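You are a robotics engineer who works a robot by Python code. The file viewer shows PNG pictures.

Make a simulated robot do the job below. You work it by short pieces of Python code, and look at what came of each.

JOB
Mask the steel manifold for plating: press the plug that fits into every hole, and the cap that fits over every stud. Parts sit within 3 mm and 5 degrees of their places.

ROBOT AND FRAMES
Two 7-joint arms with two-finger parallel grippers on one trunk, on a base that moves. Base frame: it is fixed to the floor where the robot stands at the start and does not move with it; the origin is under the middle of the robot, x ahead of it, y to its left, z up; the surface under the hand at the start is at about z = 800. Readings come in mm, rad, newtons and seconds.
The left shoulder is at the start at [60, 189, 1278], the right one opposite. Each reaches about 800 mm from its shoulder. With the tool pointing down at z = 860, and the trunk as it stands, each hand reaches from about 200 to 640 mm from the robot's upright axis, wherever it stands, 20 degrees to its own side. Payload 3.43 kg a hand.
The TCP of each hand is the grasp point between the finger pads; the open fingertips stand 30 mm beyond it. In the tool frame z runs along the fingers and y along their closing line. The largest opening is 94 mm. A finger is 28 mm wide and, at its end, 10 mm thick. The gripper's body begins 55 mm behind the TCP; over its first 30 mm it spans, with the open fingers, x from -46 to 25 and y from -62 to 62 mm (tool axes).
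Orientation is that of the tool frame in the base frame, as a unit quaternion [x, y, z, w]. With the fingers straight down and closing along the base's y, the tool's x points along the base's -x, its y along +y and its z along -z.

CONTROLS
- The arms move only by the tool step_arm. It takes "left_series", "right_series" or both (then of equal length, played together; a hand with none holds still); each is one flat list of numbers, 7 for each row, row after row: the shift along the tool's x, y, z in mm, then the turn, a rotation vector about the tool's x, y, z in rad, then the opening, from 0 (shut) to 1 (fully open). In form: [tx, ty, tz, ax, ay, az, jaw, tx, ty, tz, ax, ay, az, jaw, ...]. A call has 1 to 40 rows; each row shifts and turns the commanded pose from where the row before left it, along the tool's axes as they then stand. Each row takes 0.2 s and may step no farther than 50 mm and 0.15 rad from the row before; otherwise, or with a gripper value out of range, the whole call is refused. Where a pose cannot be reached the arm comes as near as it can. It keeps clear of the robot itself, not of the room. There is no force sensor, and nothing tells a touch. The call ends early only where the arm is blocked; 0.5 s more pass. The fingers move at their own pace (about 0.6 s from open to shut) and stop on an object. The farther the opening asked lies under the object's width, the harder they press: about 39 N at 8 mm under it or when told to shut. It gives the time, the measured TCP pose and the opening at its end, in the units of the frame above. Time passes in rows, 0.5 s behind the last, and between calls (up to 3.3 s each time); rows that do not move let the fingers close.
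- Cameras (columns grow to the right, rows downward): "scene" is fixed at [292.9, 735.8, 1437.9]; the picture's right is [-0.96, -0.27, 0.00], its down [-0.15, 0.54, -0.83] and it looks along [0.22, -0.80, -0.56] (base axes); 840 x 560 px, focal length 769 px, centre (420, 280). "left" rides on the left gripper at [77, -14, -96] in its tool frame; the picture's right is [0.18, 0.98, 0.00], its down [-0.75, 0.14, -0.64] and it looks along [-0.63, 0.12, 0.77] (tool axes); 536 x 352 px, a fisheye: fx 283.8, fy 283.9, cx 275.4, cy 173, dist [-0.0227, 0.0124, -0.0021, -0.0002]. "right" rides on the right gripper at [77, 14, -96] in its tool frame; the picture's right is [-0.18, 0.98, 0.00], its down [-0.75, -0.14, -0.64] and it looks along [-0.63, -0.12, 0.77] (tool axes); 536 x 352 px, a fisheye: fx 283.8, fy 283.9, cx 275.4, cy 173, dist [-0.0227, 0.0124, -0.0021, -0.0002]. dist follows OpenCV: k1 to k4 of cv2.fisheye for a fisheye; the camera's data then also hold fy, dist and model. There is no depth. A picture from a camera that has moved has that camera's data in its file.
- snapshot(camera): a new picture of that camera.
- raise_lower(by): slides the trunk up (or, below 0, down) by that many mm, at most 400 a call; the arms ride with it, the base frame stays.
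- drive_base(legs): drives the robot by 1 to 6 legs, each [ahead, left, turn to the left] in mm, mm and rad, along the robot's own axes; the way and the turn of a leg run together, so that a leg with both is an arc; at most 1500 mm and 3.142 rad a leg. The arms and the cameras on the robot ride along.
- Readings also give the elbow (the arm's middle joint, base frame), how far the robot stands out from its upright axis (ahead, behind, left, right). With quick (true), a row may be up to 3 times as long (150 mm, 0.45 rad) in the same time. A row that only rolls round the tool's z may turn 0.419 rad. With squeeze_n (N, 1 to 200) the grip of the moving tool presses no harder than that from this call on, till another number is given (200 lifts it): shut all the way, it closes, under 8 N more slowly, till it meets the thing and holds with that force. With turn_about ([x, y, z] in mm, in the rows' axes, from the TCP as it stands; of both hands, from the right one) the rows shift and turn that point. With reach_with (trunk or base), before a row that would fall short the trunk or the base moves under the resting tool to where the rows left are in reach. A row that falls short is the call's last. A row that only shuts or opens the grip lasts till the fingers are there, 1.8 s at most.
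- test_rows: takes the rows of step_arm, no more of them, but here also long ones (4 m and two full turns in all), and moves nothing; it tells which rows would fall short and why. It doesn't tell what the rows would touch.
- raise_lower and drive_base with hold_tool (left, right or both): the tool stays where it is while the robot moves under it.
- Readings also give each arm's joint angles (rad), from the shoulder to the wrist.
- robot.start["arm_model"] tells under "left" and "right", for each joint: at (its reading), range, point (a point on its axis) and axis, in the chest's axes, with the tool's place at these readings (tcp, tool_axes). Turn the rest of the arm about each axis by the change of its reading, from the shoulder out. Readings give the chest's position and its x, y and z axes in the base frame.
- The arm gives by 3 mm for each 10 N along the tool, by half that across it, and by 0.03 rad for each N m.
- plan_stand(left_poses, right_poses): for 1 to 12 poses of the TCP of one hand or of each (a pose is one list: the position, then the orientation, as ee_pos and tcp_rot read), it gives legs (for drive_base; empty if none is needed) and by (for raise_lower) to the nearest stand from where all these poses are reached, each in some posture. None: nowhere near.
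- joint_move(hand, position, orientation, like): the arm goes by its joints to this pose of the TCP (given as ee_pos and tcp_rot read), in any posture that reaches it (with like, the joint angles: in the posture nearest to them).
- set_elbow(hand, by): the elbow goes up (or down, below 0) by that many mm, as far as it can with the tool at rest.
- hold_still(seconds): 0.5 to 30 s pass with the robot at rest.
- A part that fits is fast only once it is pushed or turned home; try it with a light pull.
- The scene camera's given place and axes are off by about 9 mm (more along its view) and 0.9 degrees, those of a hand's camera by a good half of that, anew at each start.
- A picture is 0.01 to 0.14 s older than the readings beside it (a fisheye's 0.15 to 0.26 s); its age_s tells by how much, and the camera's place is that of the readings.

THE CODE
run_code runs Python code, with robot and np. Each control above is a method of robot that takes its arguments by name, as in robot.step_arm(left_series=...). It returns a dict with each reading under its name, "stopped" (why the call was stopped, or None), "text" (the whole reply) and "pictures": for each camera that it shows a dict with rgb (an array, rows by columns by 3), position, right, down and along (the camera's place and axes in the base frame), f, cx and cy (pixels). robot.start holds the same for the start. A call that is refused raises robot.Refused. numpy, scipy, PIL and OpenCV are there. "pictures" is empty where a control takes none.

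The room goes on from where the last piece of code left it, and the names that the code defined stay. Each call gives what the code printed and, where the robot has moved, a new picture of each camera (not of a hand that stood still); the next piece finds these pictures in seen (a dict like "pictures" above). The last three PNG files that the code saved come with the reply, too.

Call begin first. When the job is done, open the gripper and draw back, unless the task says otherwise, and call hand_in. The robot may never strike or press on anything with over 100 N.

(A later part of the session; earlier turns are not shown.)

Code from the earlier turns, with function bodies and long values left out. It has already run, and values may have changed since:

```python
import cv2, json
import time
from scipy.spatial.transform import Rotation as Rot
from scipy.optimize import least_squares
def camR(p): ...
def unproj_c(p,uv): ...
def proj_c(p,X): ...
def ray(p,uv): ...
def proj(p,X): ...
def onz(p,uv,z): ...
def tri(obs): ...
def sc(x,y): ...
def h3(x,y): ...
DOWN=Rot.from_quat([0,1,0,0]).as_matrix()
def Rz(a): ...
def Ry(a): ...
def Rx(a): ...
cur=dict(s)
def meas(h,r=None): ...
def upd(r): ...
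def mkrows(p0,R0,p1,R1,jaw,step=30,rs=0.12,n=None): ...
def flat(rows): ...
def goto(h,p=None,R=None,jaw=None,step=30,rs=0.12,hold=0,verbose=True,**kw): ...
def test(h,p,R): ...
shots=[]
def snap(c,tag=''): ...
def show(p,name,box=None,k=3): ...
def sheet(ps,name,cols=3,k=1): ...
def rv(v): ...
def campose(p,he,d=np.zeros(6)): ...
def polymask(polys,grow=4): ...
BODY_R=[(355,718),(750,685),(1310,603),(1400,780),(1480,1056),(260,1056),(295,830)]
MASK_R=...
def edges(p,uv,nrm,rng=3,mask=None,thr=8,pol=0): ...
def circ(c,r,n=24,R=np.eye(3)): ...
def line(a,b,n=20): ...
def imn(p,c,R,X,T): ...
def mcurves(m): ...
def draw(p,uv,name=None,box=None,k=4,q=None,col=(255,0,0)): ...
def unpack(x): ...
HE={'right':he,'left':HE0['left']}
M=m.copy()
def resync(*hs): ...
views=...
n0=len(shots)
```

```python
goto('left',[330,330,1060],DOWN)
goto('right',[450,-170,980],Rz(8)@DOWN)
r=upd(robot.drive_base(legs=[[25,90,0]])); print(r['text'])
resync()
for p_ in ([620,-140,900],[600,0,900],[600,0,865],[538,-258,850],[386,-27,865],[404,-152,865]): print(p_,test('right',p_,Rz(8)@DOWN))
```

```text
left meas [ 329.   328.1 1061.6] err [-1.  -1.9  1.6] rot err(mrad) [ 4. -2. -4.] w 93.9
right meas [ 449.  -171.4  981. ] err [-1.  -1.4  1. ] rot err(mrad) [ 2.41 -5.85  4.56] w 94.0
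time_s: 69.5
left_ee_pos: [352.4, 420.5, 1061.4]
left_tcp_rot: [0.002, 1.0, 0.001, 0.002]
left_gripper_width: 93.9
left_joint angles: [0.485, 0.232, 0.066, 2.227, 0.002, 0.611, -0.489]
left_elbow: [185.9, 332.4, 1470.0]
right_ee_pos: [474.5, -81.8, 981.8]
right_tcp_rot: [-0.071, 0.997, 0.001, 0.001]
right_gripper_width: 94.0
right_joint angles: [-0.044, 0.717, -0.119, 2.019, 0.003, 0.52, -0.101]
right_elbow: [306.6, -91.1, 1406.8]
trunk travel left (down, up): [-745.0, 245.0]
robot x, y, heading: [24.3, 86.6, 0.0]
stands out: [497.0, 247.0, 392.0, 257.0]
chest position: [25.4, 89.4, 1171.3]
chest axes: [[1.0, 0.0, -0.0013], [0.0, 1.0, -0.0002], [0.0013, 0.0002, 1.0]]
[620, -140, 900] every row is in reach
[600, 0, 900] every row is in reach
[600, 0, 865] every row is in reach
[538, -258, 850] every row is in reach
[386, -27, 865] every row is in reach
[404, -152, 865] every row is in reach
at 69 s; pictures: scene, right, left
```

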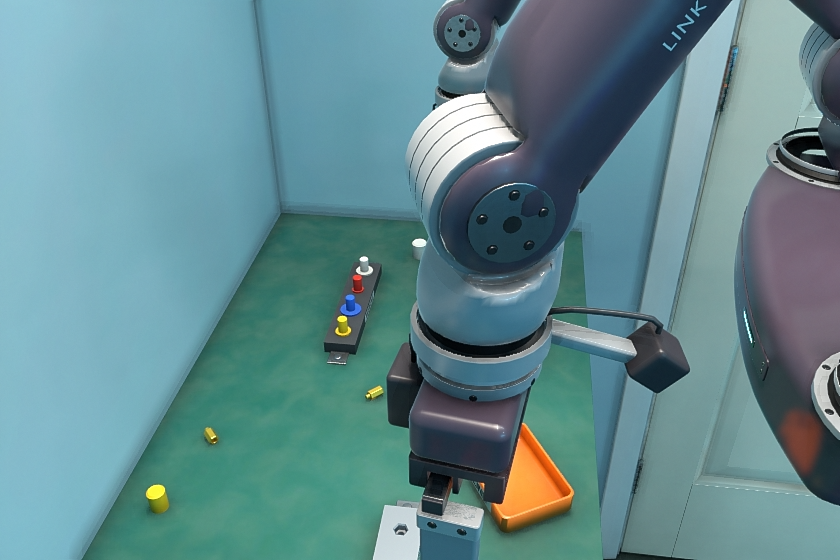

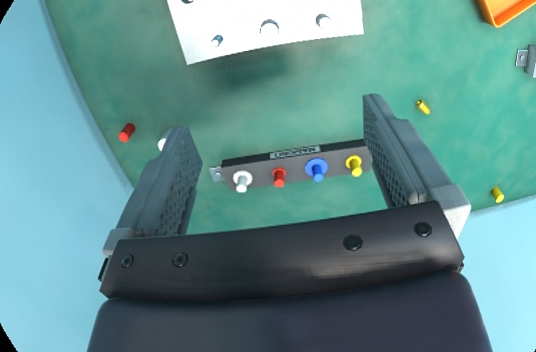

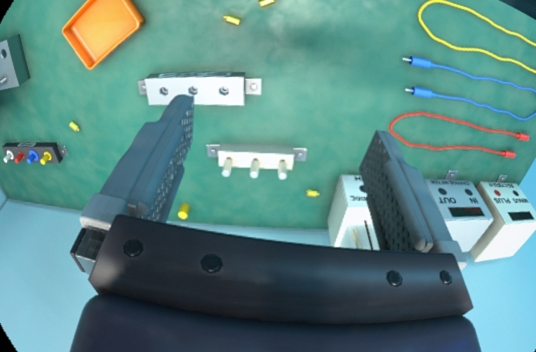

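```python
ob={12:dict(w=(247,169),r=(290,163),b=(336,154),wc=(160,121),rc=(113,111)),
13:dict(w=(210,139),r=(265,129),b=(321,118),wc=(114,82),rc=(65,76)),
14:dict(w=(201,127),r=(263,115),b=(327,104),y=(391,98),wc=(96,66),rc=(45,60)),
15:dict(w=(255,170),r=(287,133),b=(326,90),y=(369,44)),
16:dict(w=(211,91),r=(267,118),b=(316,142),y=(359,166)),
17:dict(w=(331,155),y=(465,136),wc=(228,96),rc=(163,82)),
18:dict(wc=(278,143),rc=(205,126),w=(376,200),y=(496,177)),
19:dict(wc=(313,131),rc=(255,166),w=(444,103),r=(479,56)),
20:dict(wc=(276,159),rc=(219,169),b=(459,126),y=(495,104))}
def setcam(p,c=None,R=None):
    if c is None: c,R=campose(p,HE[p['cam']])
    p['c'],p['R']=c,R; p['position']=c; p['right'],p['down'],p['along']=R.T
for p in shots:
    if 'c' in p: setcam(p,p['c'],p['R'])
    else: setcam(p)
T0={}
for n in ['w','r','b','y','wc','rc']:
    X,e=tri([(shots[i],o[n]) for i,o in ob.items() if n in o]); T0[n]=X; print(n,X,np.round(e,1))
print('stud tops')
for a,b in [((150+464/6,60+799/6),(200+488/5,815/5)),((150+826/6,60+759/6),(200+512/5,568/5)),((150+1195/6,60+713/6),(200+538/5,266/5))]:
    print(tri([(shots[11],np.array(a)-.42),(shots[4],np.array(b)-.4)]))
show(shots[14],'a.png',(30,20,440,160),4); show(shots[15],'b.png',(210,0,420,200),5); show(shots[19],'c.png',(220,40,500,200),5)
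```

```text
w [ 624.1  -127.06  836.75] [1.4 1.  0.4 0.5 1.5 1.3 2.2 1.9]
r [616.91 -81.56 838.6 ] [0.5 1.  0.5 0.2 0.7 1.7]
b [610.93 -36.06 834.71] [1.3 0.9 1.  1.4 0.9 0.7]
y [604.39   9.94 836.41] [1.4 1.3 1.4 1.5 1.6 1.1]
wc [ 568.28 -212.43  819.85] [0.4 1.9 1.1 2.5 0.5 1.8 1.3]
rc [ 549.84 -267.34  819.15] [1.5 0.8 1.1 2.1 0.5 1.9 1.3]
stud tops
(array([ 447.78, -129.28,  849.84]), [0.18020022681340894, 0.18020022681326225])
(array([441.35, -83.53, 850.24]), [0.00727176019819902, 0.007271760198191253])
(array([435.  , -37.87, 850.03]), [0.07591450515362108, 0.07591450515376498])
at 69 s; pictures: a.png, b.png, c.png
```

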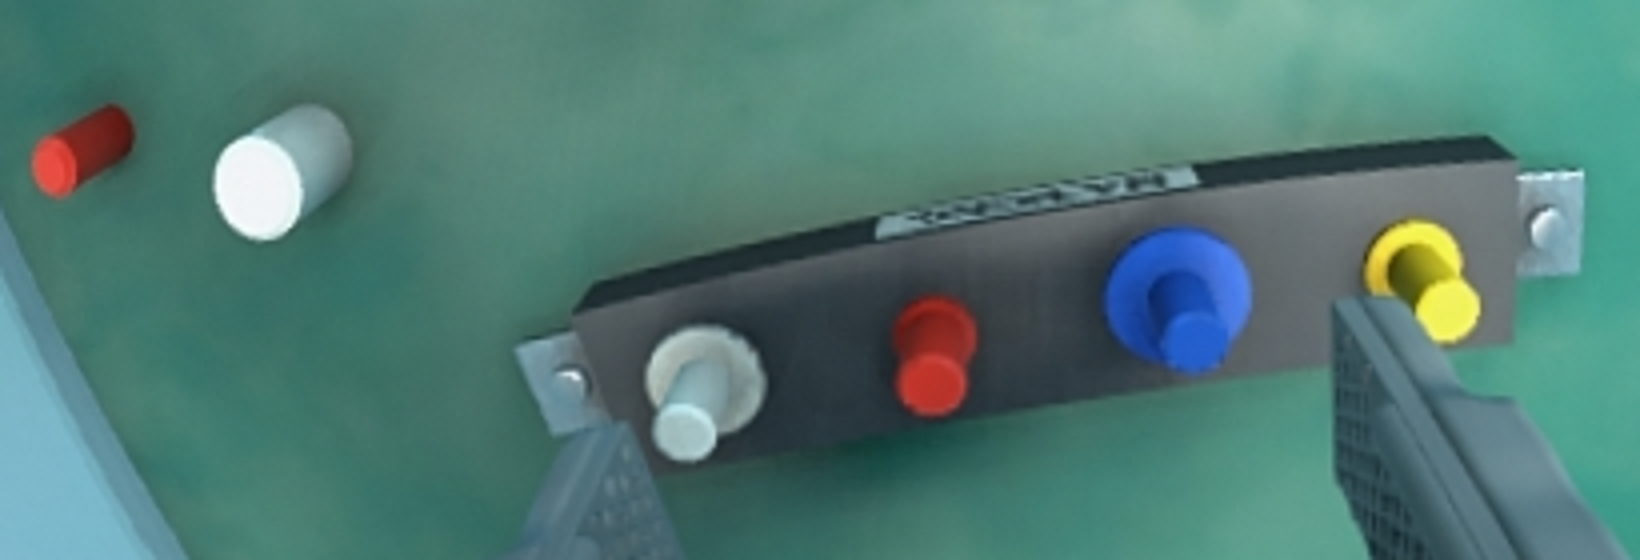

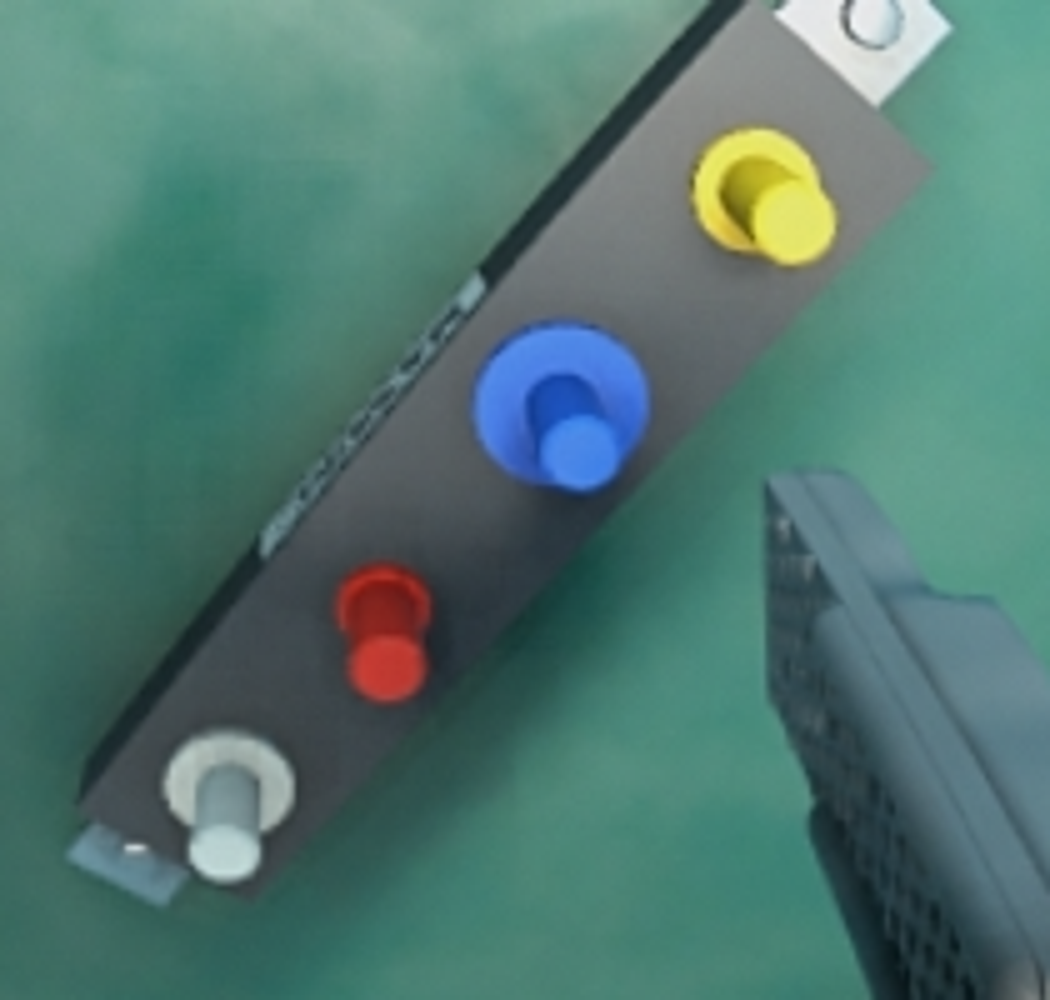

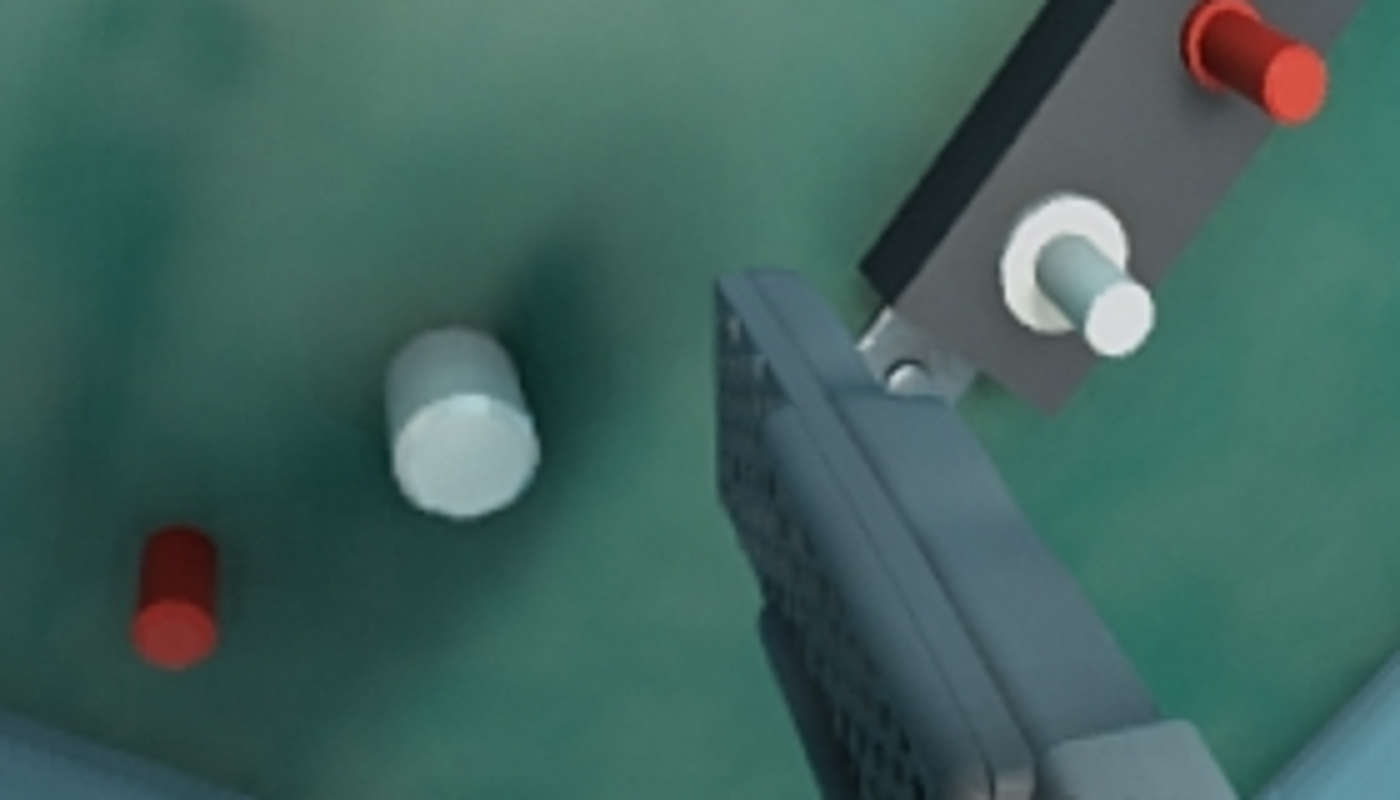

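```python
def stack(c,o,cyls,A=np.eye(3),n=20,tops=True):
    """edges of coaxial cylinders (r,z0,z1) about origin o, frame A; seen from c. fixed point count"""
    cl=A.T@(c-o); a0=np.arctan2(cl[1],cl[0]); D=np.hypot(cl[0],cl[1]); Xs=[];Ts=[];own=[]
    for k,(r,z0,z1) in enumerate(cyls):
        b=np.arccos(min(r/D,.999))
        a=a0+(np.arange(n)+.5)*2*np.pi/n
        Xs.append(np.c_[r*np.cos(a),r*np.sin(a),z1+0*a]);Ts.append(np.c_[-np.sin(a),np.cos(a),0*a]);own+=[(k,0)]*n
        a=a0+np.linspace(-b,b,n//2)*.92
        Xs.append(np.c_[r*np.cos(a),r*np.sin(a),z0+0*a]);Ts.append(np.c_[-np.sin(a),np.cos(a),0*a]);own+=[(k,1)]*(n//2)
        for sg in(-1,1):
            z=z0+(z1-z0)*np.linspace(.12,.88,6); a=a0+sg*b
            Xs.append(np.c_[r*np.cos(a)+0*z,r*np.sin(a)+0*z,z]);Ts.append(np.tile([0,0,sg*1.],(6,1)));own+=[(k,2)]*6
    X=np.vstack(Xs);T=np.vstack(Ts);own=np.array(own);vis=np.ones(len(X),bool)
    d=cl-X
    for k,(r,z0,z1) in enumerate(cyls):
        for z in np.linspace(z0,z1,8):
            t=(z-X[:,2])/d[:,2]; Q=X[:,:2]+t[:,None]*d[:,:2]
            vis&=~((t>1e-3)&(np.linalg.norm(Q,axis=1)<r+.7)&(own[:,0]!=k))
        if z1-z0<4:  # thin disc: only the outer outline
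            near=(X[:,:2]@cl[:2])>0
            vis&=~((own[:,0]==k)&((own[:,1]==2)|((own[:,1]==0)&near)))
        elif not tops:
            near=(X[:,:2]@cl[:2])>0
            vis&=~((own[:,0]==k)&(own[:,1]==0)&near)
    return o+X@A.T,T@A.T,vis
def rect(c,yaw,Lx,Ly,n=(40,12)):
    R=Rz(yaw); K=[c+R@np.array([sx*Lx/2,sy*Ly/2,0]) for sx,sy in[(-1,-1),(-1,1),(1,1),(1,-1)]]
    cs=[line(K[i],K[(i+1)%4],n[i%2]) for i in range(4)]
    X=np.vstack([a for a,b in cs]); return X,np.vstack([b for a,b in cs]),np.ones(len(X),bool)
def cat(ls): return tuple(np.concatenate([l[i] for l in ls]) for i in range(3))
def fit(ps,gen,x0,sig0=None,freepose=True,rngs=(3,2.5,2,1.5),ps_sig=(.9,.004),masks=None,thr=8,verbose=True):
    """gen(x,c,p)->X,T,vis. views start from p['c'],p['R']; pose prior about the reading-based pose"""
    x0=np.array(x0,float); nx=len(x0); base=[campose(p,HE[p['cam']]) if freepose else (p['c'],p['R']) for p in ps]
    def pose(j,d):
        c,R=base[j]
        if not freepose: return c,R
        tp=ps[j]['tp']; Q=rv(d[j,3:]); return tp+d[j,:3]+Q@(c-tp),Q@R
    x=np.r_[x0,np.zeros(6*len(ps) if freepose else 0)]
    for rng in rngs:
        d=x[nx:].reshape(-1,6);E=[]
        for j,p in enumerate(ps):
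            c,R=pose(j,d); X,T,v=gen(x[:nx],c,p); uv,n=imn(p,c,R,X,T); q,ok=edges(p,uv,n,rng,p.get('mask',MASK_R if p['cam']=='right' else None),thr); ok&=v&(((X-c)@R)[:,2]>0); E.append((q[ok],n[ok],ok))
        def res(x):
            d=x[nx:].reshape(-1,6); out=[(d/np.repeat(ps_sig,3)).ravel()]
            if sig0 is not None: out.append((x[:nx]-x0)/sig0)
            for j,p in enumerate(ps):
                c,R=pose(j,d); q,n,ok=E[j]
                if not ok.any(): continue
                X=gen(x[:nx],c,p)[0]
                e=((proj_c(p,(X[ok]-c)@R)-q)*n).sum(1)/.3
                out.append(np.sign(e)*np.sqrt(2*(np.sqrt(1+e*e)-1))*.6)
            return np.concatenate(out)
        f=least_squares(res,x,x_scale='jac',max_nfev=12); x=f.x
    d=x[nx:].reshape(-1,6)
    for j,p in enumerate(ps):
        if freepose: setcam(p,*pose(j,d)); p['d']=d[j]
        X,T,v=gen(x[:nx],p['c'],p); p['ov']=proj(p,X[E[j][2]])
    sd=np.sqrt(np.diag(np.linalg.pinv(f.jac.T@f.jac)))
    if verbose: print('cost',round(f.cost,1),'n',len(f.fun))
    return x[:nx],sd
# rack: cx,cy,z,yaw,Lx,Ly, stem r, flange t, plug height, (x,y,rf)*4, caps (x,y,r)*2, table z, cap h
def plugc(rf,rs,tf,h): return [(rf,0,tf),(rs,tf,h)]
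def grack(x,c,p,which=range(4),caps=(0,1)):
    ls=[rect(x[:3],x[3],x[4],x[5])]
    for k in which: ls.append(stack(c,np.r_[x[9+3*k:11+3*k],x[2]],plugc(x[11+3*k],x[6],x[7],x[8]),n=16))
    for k in caps: ls.append(stack(c,np.r_[x[21+3*k:23+3*k],x[27]],[(x[23+3*k],0,x[28])],n=16))
    return cat(ls)
p=shots[14]
K=[onz(p,(30+a/4-.4,20+b/4-.4),815) for a,b in[(573,313),(1517,160),(1512,340)]]; print(K)
x0=np.r_[614.1,-58.7,815,8.1,34,184,5,1.5,21.5,T0['w'][:2],10.5,T0['r'][:2],6.5,T0['b'][:2],12.5,T0['y'][:2],8.5,T0['wc'][:2],9.5,T0['rc'][:2],5.5,799,21]
t=time.time()
xr,sd=fit(shots[12:21],grack,x0,sig0=np.full(len(x0),5.),rngs=(4,3,2,1.5)); print(time.time()-t)
print(xr[:9],sd[:9]); print(xr[9:27].reshape(-1,3),xr[27:]); print(np.array([p['d'] for p in shots[12:21]])*[1,1,1,1e3,1e3,1e3])
draw(shots[14],shots[14]['ov'],'a.png',(30,20,440,160),4); draw(shots[15],shots[15]['ov'],'b.png',(210,0,420,200),5); draw(shots[19],shots[19]['ov'],'c.png',(220,40,500,200),5);
```

```text
[array([ 607.56, -152.64,  815.  ]), array([582.35,  29.32, 815.  ]), array([621.08,  34.88, 815.  ])]
cost 306.5 n 2138
138.1812822818756
[610.65 -59.44 817.53   7.98  34.59 184.08   5.96   1.46  19.71] [0.59 0.4  0.89 0.09 0.19 0.75 0.03 0.16 0.15]
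[[ 623.78 -127.32   11.64]
 [ 617.42  -81.58    7.8 ]
 [ 611.04  -35.82   13.49]
 [ 604.59   10.07    9.51]
 [ 566.57 -211.67   10.84]
 [ 548.38 -265.93    6.8 ]] [801.09  21.77]
[[ -0.33  -0.69   0.79   0.31   1.76   0.92]
 [  0.6    0.2   -0.21  -1.04   1.27   0.01]
 [ -0.54   0.34   0.94   0.13   1.47  -0.14]
 [ -0.62   0.7    0.69   1.13  -0.1    3.34]
 [  0.33  -0.42  -1.13   4.67   3.6  -10.66]
 [ -0.59  -1.03  -0.82   1.64   4.    -3.02]
 [  0.7    0.63   0.15   1.28   4.24  -2.44]
 [ -0.05   0.34  -1.43   1.14   2.88   7.89]
 [  0.71  -0.12   0.86   2.73  -3.35   1.82]]
at 69 s; pictures: a.png, b.png, c.png
```

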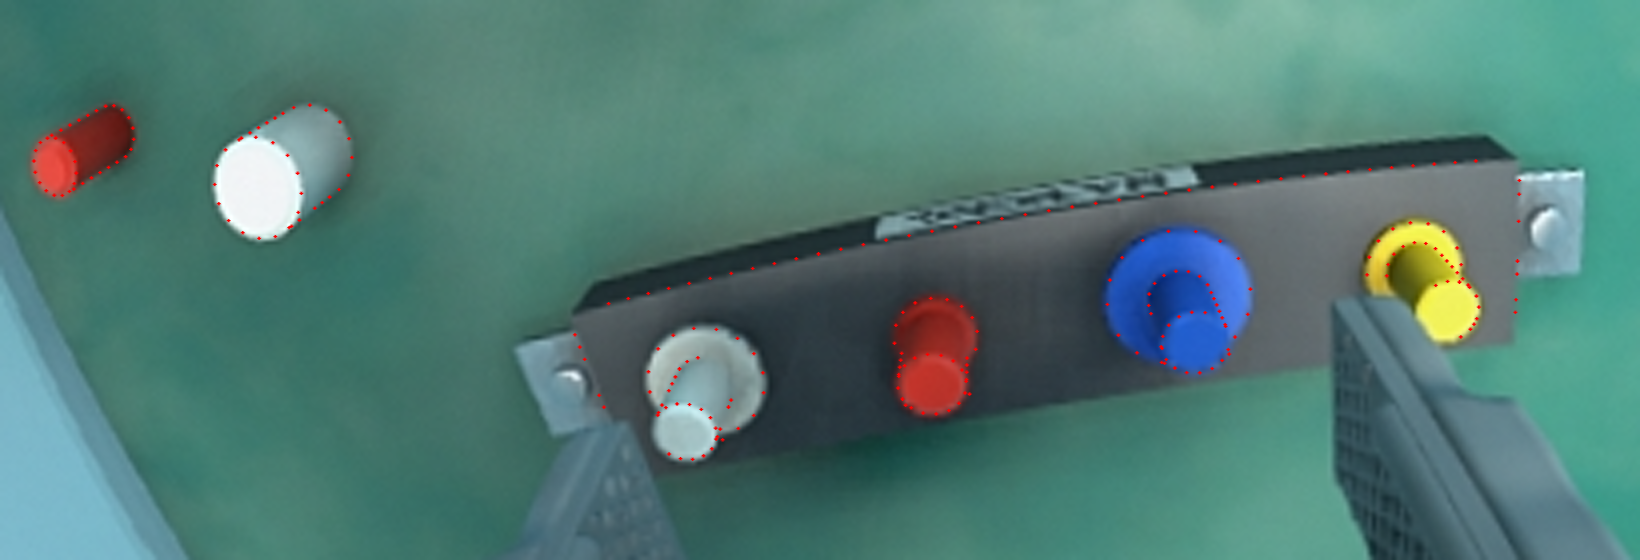

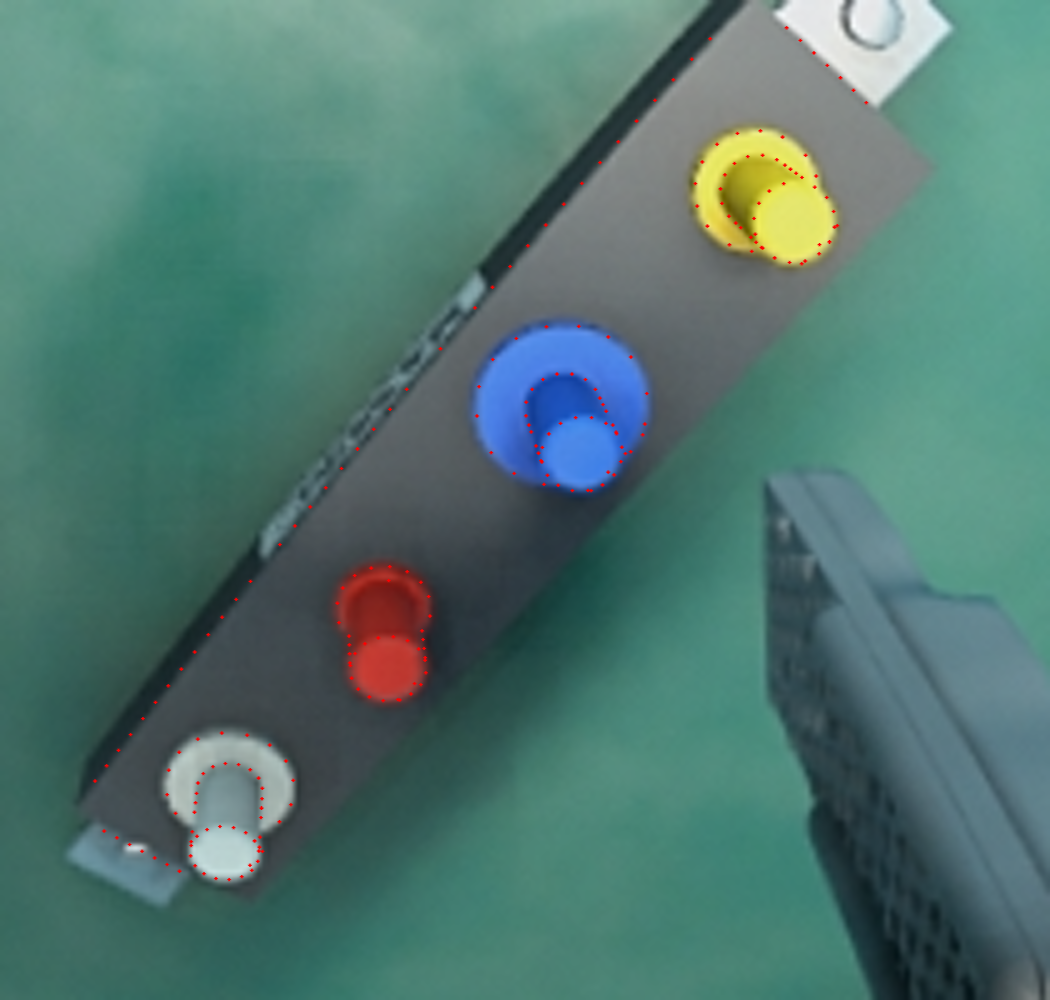

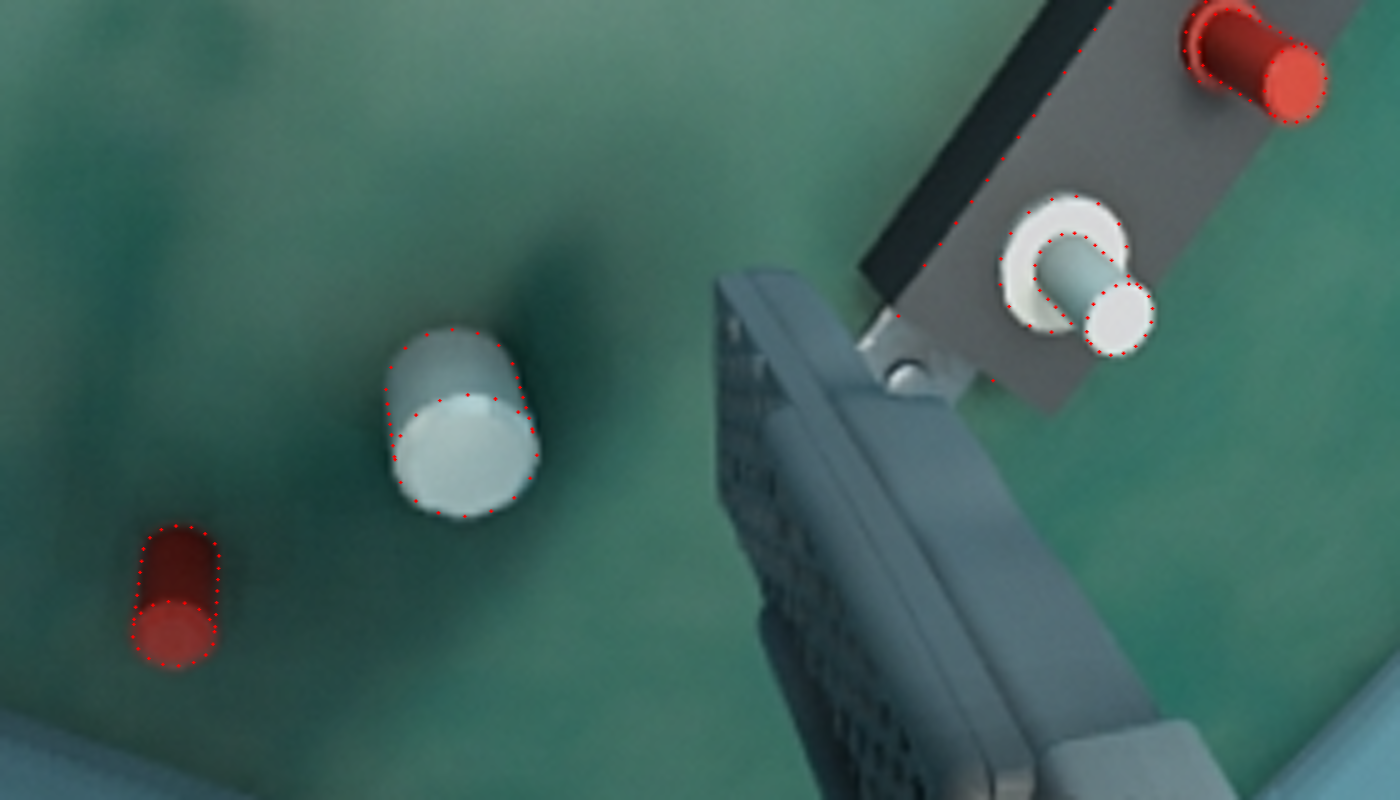

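```python
YAW=Rz(8)@DOWN
goto('left',[330,470,1000],DOWN)
goto('right',[500,-70,900],YAW)
n0=len(shots)
for j in (1,.6,.3,.13,0):
    goto('right',jaw=j,hold=3); snap('right','jaw')
sheet([draw(p,None,box=(150,60,410,240),k=3) for p in shots[n0:]],'a.png',2)
show(shots[-2],'b.png',(220,70,350,200),8)
print(n0)
```

```text
left meas [ 330.5  468.3 1001. ] err [ 0.5 -1.7  1. ] rot err(mrad) [ 0. -4. -4.] w 93.9
right meas [501.  -70.9 899.7] err [ 1.  -0.9 -0.3] rot err(mrad) [ 2.13 -1.85  0.42] w 94.0
right meas [501.  -70.9 899.7] err [ 1.  -0.9 -0.3] rot err(mrad) [ 2.14 -1.86  2.56] w 94.0
right meas [500.6 -70.9 900.7] err [ 0.6 -0.9  0.7] rot err(mrad) [ 0.14 -2.    2.56] w 56.0
right meas [500.5 -70.6 900.9] err [ 0.5 -0.6  0.9] rot err(mrad) [ 0.14 -2.    2.56] w 27.7
right meas [502.4 -71.9 900.8] err [ 2.4 -1.9  0.8] rot err(mrad) [-0.14  2.    4.56] w 12.2
right meas [502.4 -71.5 901. ] err [ 2.4 -1.5  1. ] rot err(mrad) [-2.28  3.85  4.56] w 0.0
27
at 79 s; pictures: scene, right, left, a.png, b.png
```

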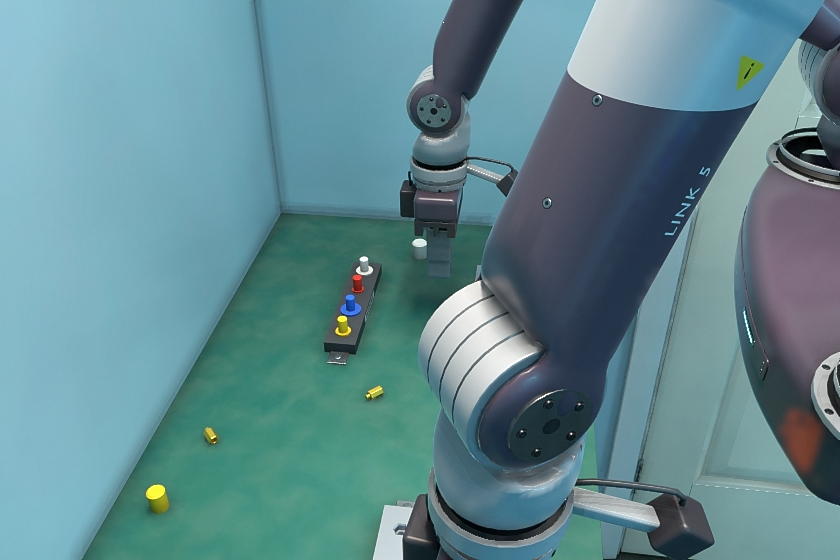

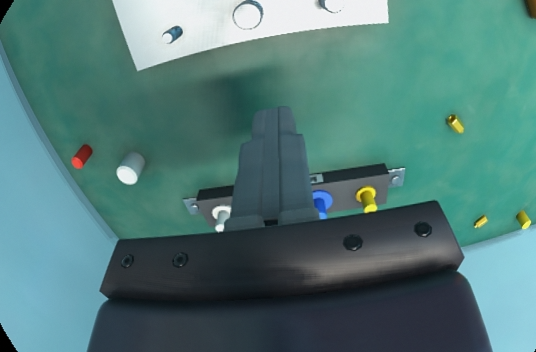

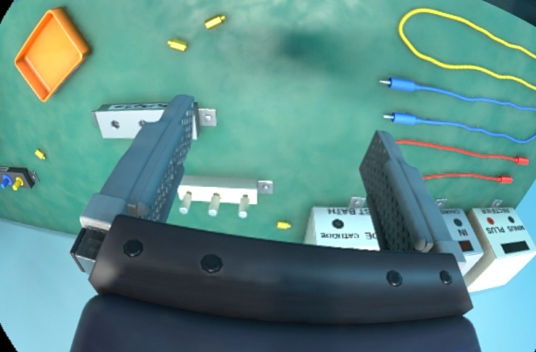

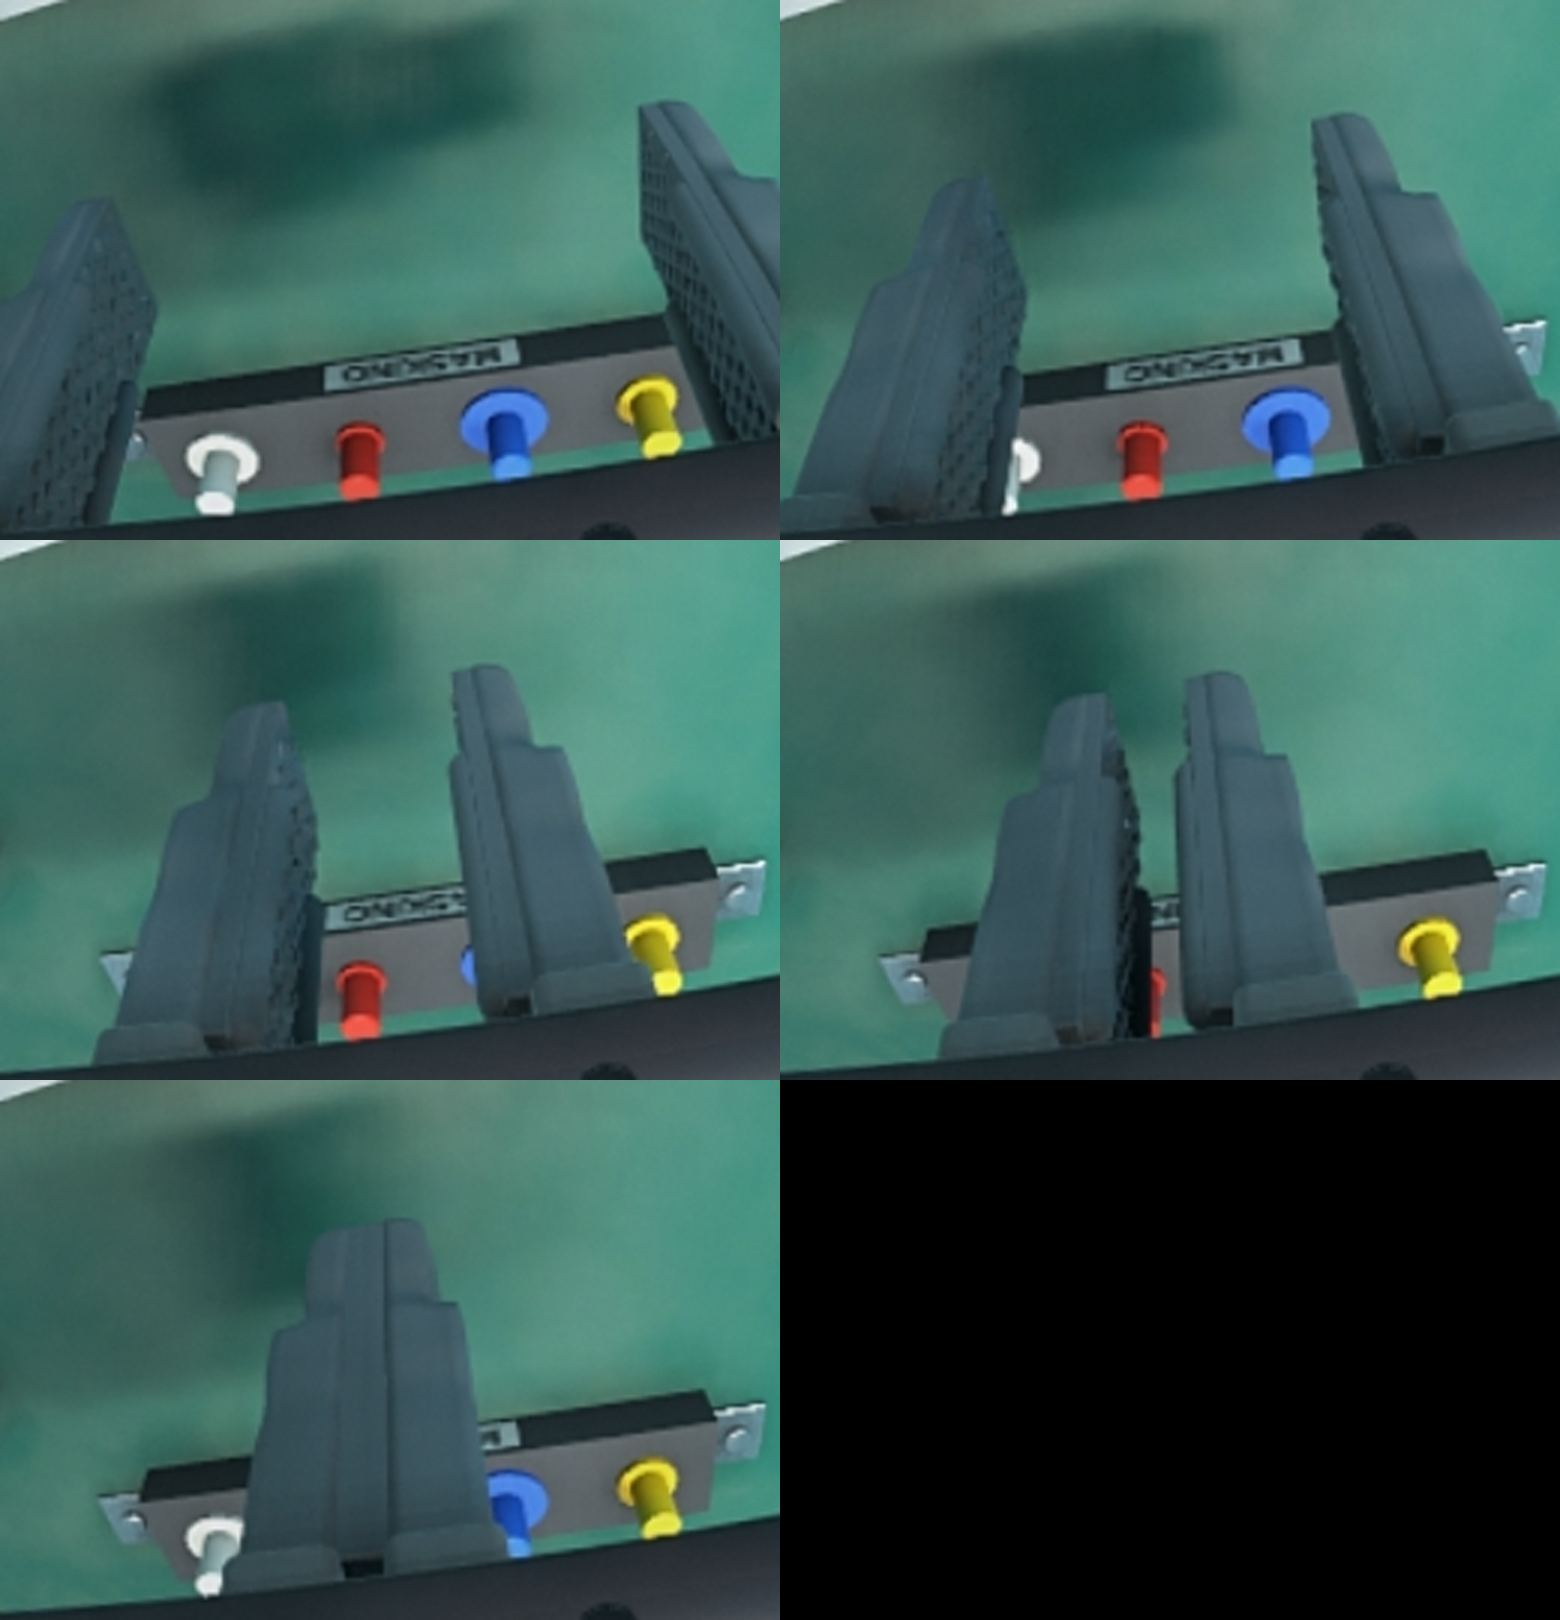

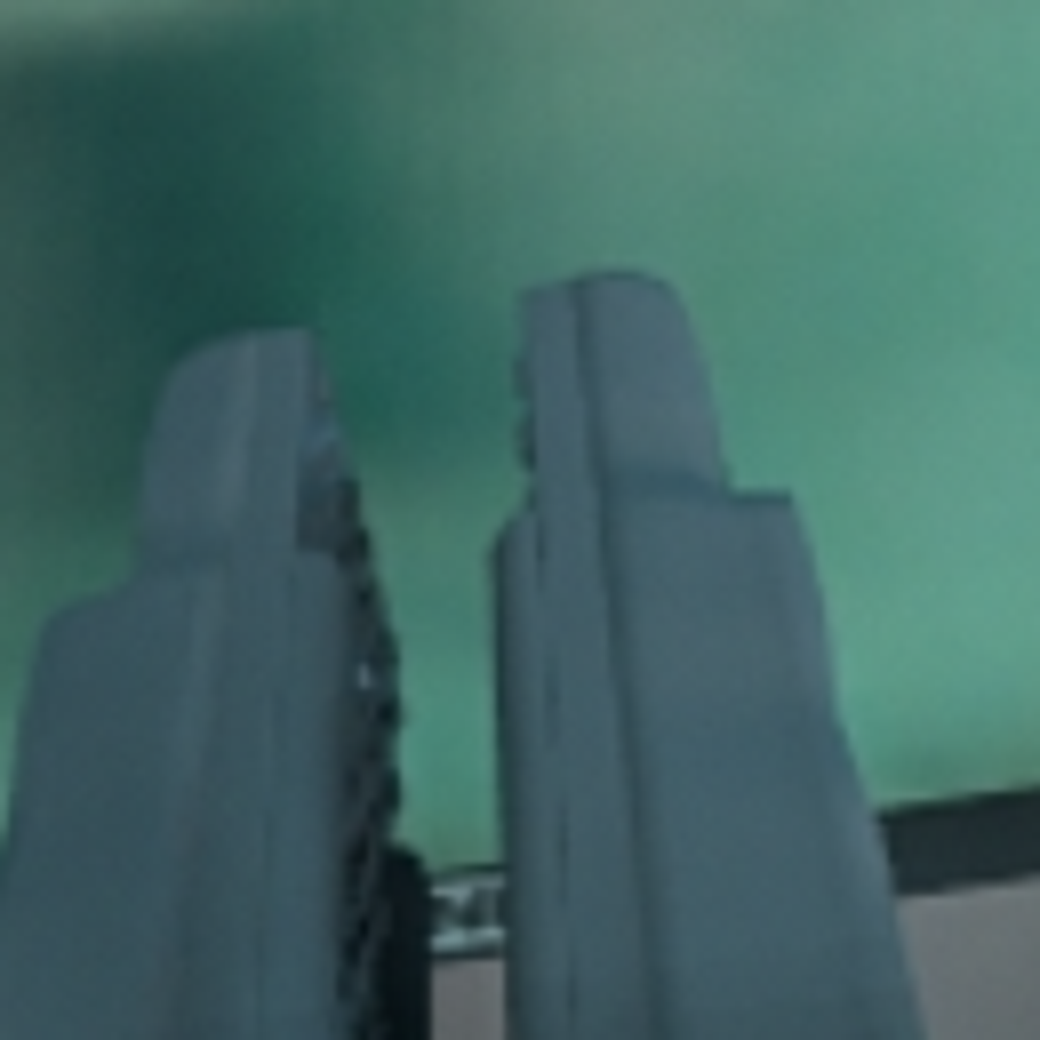

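```python
fo=[(94,-1,1,108,198),(94,-1,-1,157,305),(94,1,1,639,107),(94,1,-1,641,240),(56,-1,1,208,177),(56,-1,-1,247,295),(56,1,1,532,121),(27.7,-1,1,285,161),(27.7,1,1,452,132),(12.2,-1,1,327,153),(12.2,1,1,406,139)]
def tproj(h,X): return proj_c(shots[0],(np.atleast_2d(X)-HE[h][0])@HE[h][1])
def res(x):
    X=np.array([Rz(x[5])@[sx*x[3],sy*(w/2+x[4]),0]+x[:3] for w,sy,sx,_,_ in fo]); uv=np.array([[150+(a+.5)/3-.5,60+(b+.5)/3-.5] for *_,a,b in fo])
    return (tproj('right',X)-uv).ravel()
f=least_squares(res,[0,0,30,14,0,0]); print(f.x,f.fun)
print(np.sqrt(np.diag(np.linalg.inv(f.jac.T@f.jac)))*.4)
# where the rack is now, by the readings
p=shots[27]; setcam(p)
def gfix(x,c,p): return grack(xr,c,p)
fit([p],gfix,[],rngs=(6,4,3,2,1.5),ps_sig=(2,.005)); print(p['d']*[1,1,1,1e3,1e3,1e3])
draw(p,p['ov'],'a.png',k=3);
```

```text
[ 0.49  0.16 27.43 13.49  0.76  0.37] [ 0.69 -0.91 -0.13  1.44  0.11  0.5   0.05 -1.09 -0.37 -0.57 -0.07 -0.13  0.2   0.2  -0.36 -0.1  -0.34  0.37  0.16 -0.    0.05  0.33]
[0.34 0.09 0.55 0.11 0.13 0.12]
cost 30.5 n 240
[-0.77  0.02  0.78  0.59  4.83  1.6 ]
at 79 s; pictures: a.png
```

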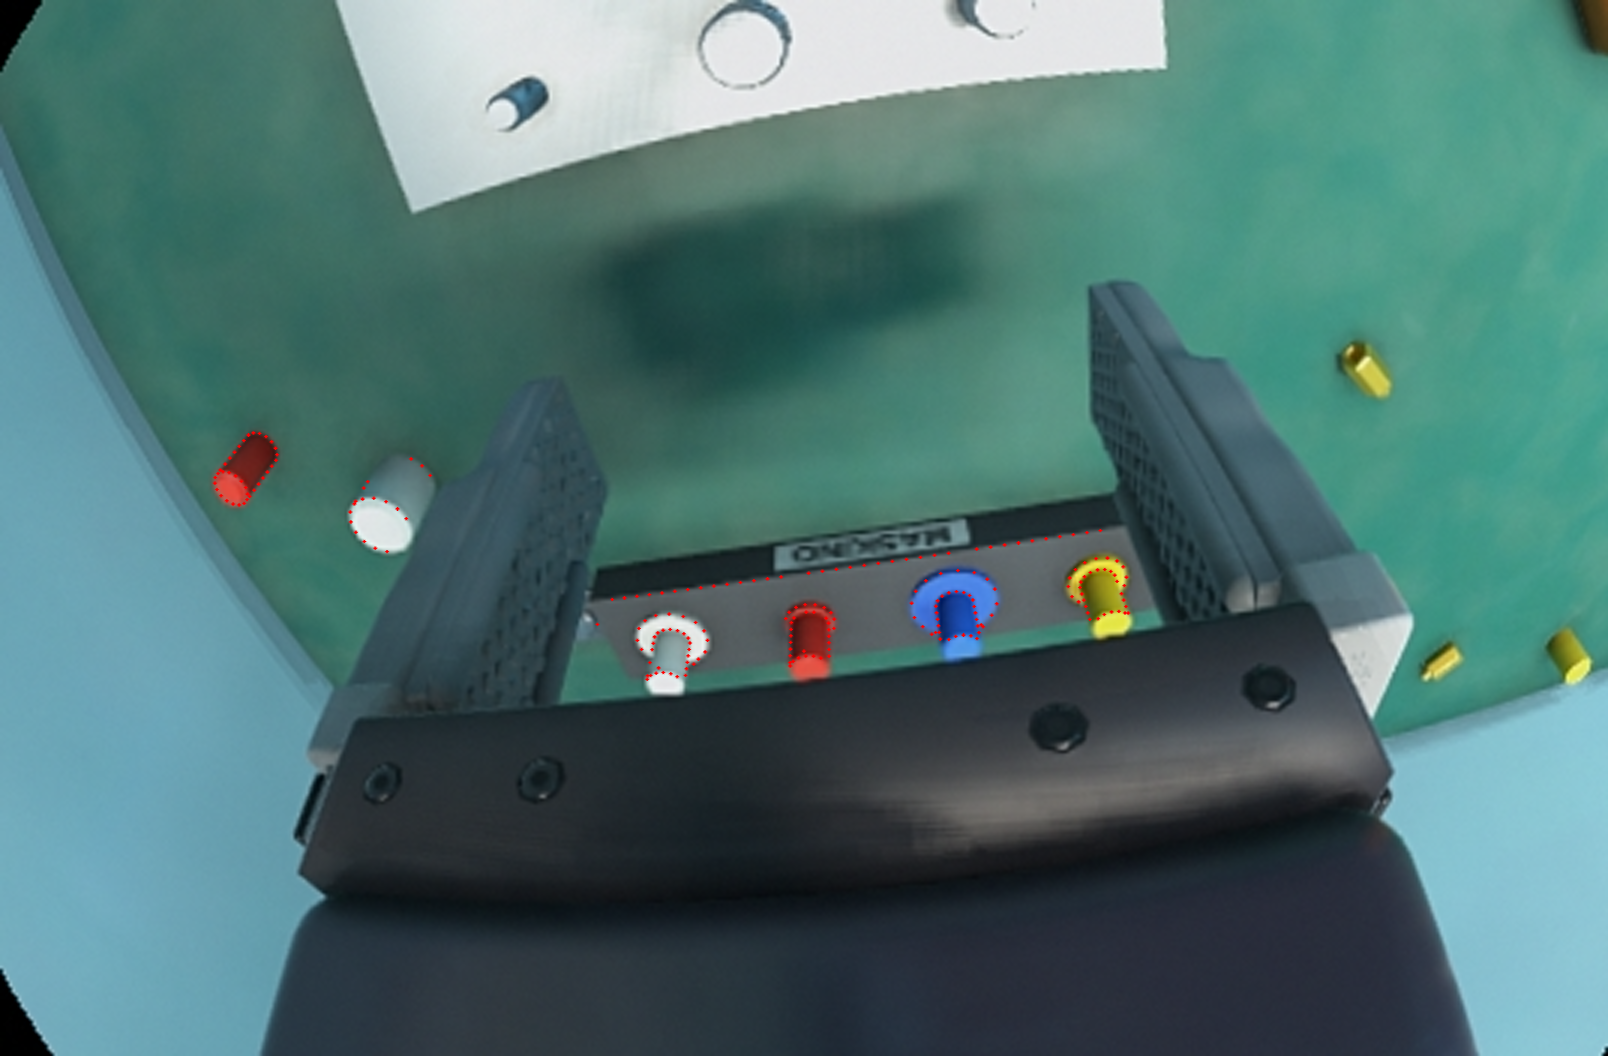

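```python
TIP=np.array([0.5,0.15,28.5])
def fmask(h,w,extra=()):
    m=polymask([BODY_R if h=='right' else [(350,645),(750,715),(1360,760),(1450,1056),(200,1056),(210,750)]],0)
    for sy in(-1,1):
        for xa,ya,yb,za,zb in[(14.5,-.3,11.5,8,29),(15.5,-1,17,-55,11),(17,-1,24,-55,-35)]:
            g=np.array([[x,sy*(w/2+y),z] for x in np.linspace(-xa,xa,3) for y in(ya,yb) for z in np.linspace(za,zb,4)])+[.5,.15,0]
            cv2.fillConvexPoly(m,cv2.convexHull(tproj(h,g).round().astype(np.int32)),1)
    for g in extra: cv2.fillConvexPoly(m,cv2.convexHull(tproj(h,g).round().astype(np.int32)),1)
    return cv2.dilate(m,np.ones((5,5),np.uint8))
def toolpose(p):
    he=HE[p['cam']]; tR=p['R']@he[1].T; return p['c']-tR@he[0],tR
def loc(p,gen,extra=(),rngs=(5,3,2,1.5),verbose=True,thr=7):
    p['mask']=fmask(p['cam'],p['w'],extra); setcam(p); G=gen(p['c'])
    fit([p],lambda x,c,p:G,[],rngs=rngs,ps_sig=(1.5,.005),verbose=False,thr=thr)
    tp,tR=toolpose(p)
    if verbose: print(' vision tool',tp,'vs reading',tp-p['tp'],'rot vs YAW',1e3*Rot.from_matrix(tR@YAW.T).as_rotvec(),'n',len(p['ov']))
    return tp,tR
inrack=[0,1,2,3]; capsleft=[0,1]
def Grack(c): return grack(xr,c,None,inrack,capsleft)
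# studs
def gst(x,c,p): return cat([stack(c,np.r_[x[3*k:3*k+2],M[2]],[(x[3*k+2],0,x[9])]) for k in range(3)])
xs,sd=fit([shots[i] for i in(0,4,6,7,9,10,11)],gst,[447.8,-129.3,3.5,441.35,-83.5,7.5,435,-37.9,5.5,17.5],sig0=np.full(10,2.),freepose=False,rngs=(2,1.5,1.5))
print(xs,sd)
sheet([draw(shots[i],shots[i]['ov'],box=(200,100,380,210) if i!=4 else (220,20,400,130),k=4) for i in (0,4,9,11)],'b.png',2)
print(test('left',[215,560,980],Rz(30)@DOWN))
goto('left',[215,560,980],Rz(30)@DOWN)
PL={k:np.r_[xr[9+3*i:11+3*i],xr[2]] for i,k in enumerate('wrby')}
goto('right',np.r_[PL['y'][:2],880],YAW,jaw=.34,hold=3)
p=snap('right'); tp,tR=loc(p,Grack)
draw(p,p['ov'],'a.png',(100,40,400,240),5);
```

```text
cost 286.2 n 742
[ 448.04 -129.44    3.53  441.81  -83.56    7.46  435.43  -37.8     5.32   18.28] [0.07 0.05 0.04 0.07 0.06 0.04 0.06 0.06 0.04 0.08]
every row is in reach
left meas [213.5 558.8 979.3] err [-1.5 -1.2 -0.7] rot err(mrad) [ 0.52 -1.93  0.31] w 93.9
right meas [604.7  12.1 879.2] err [ 0.11  2.03 -0.8 ] rot err(mrad) [-4.13  1.72  2.56] w 31.9
 vision tool [604.4   12.17 878.43] vs reading [-0.3   0.07 -0.77] rot vs YAW [-6.02  5.66  0.05] n 252
at 82 s; pictures: scene, right, left, b.png, a.png
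```

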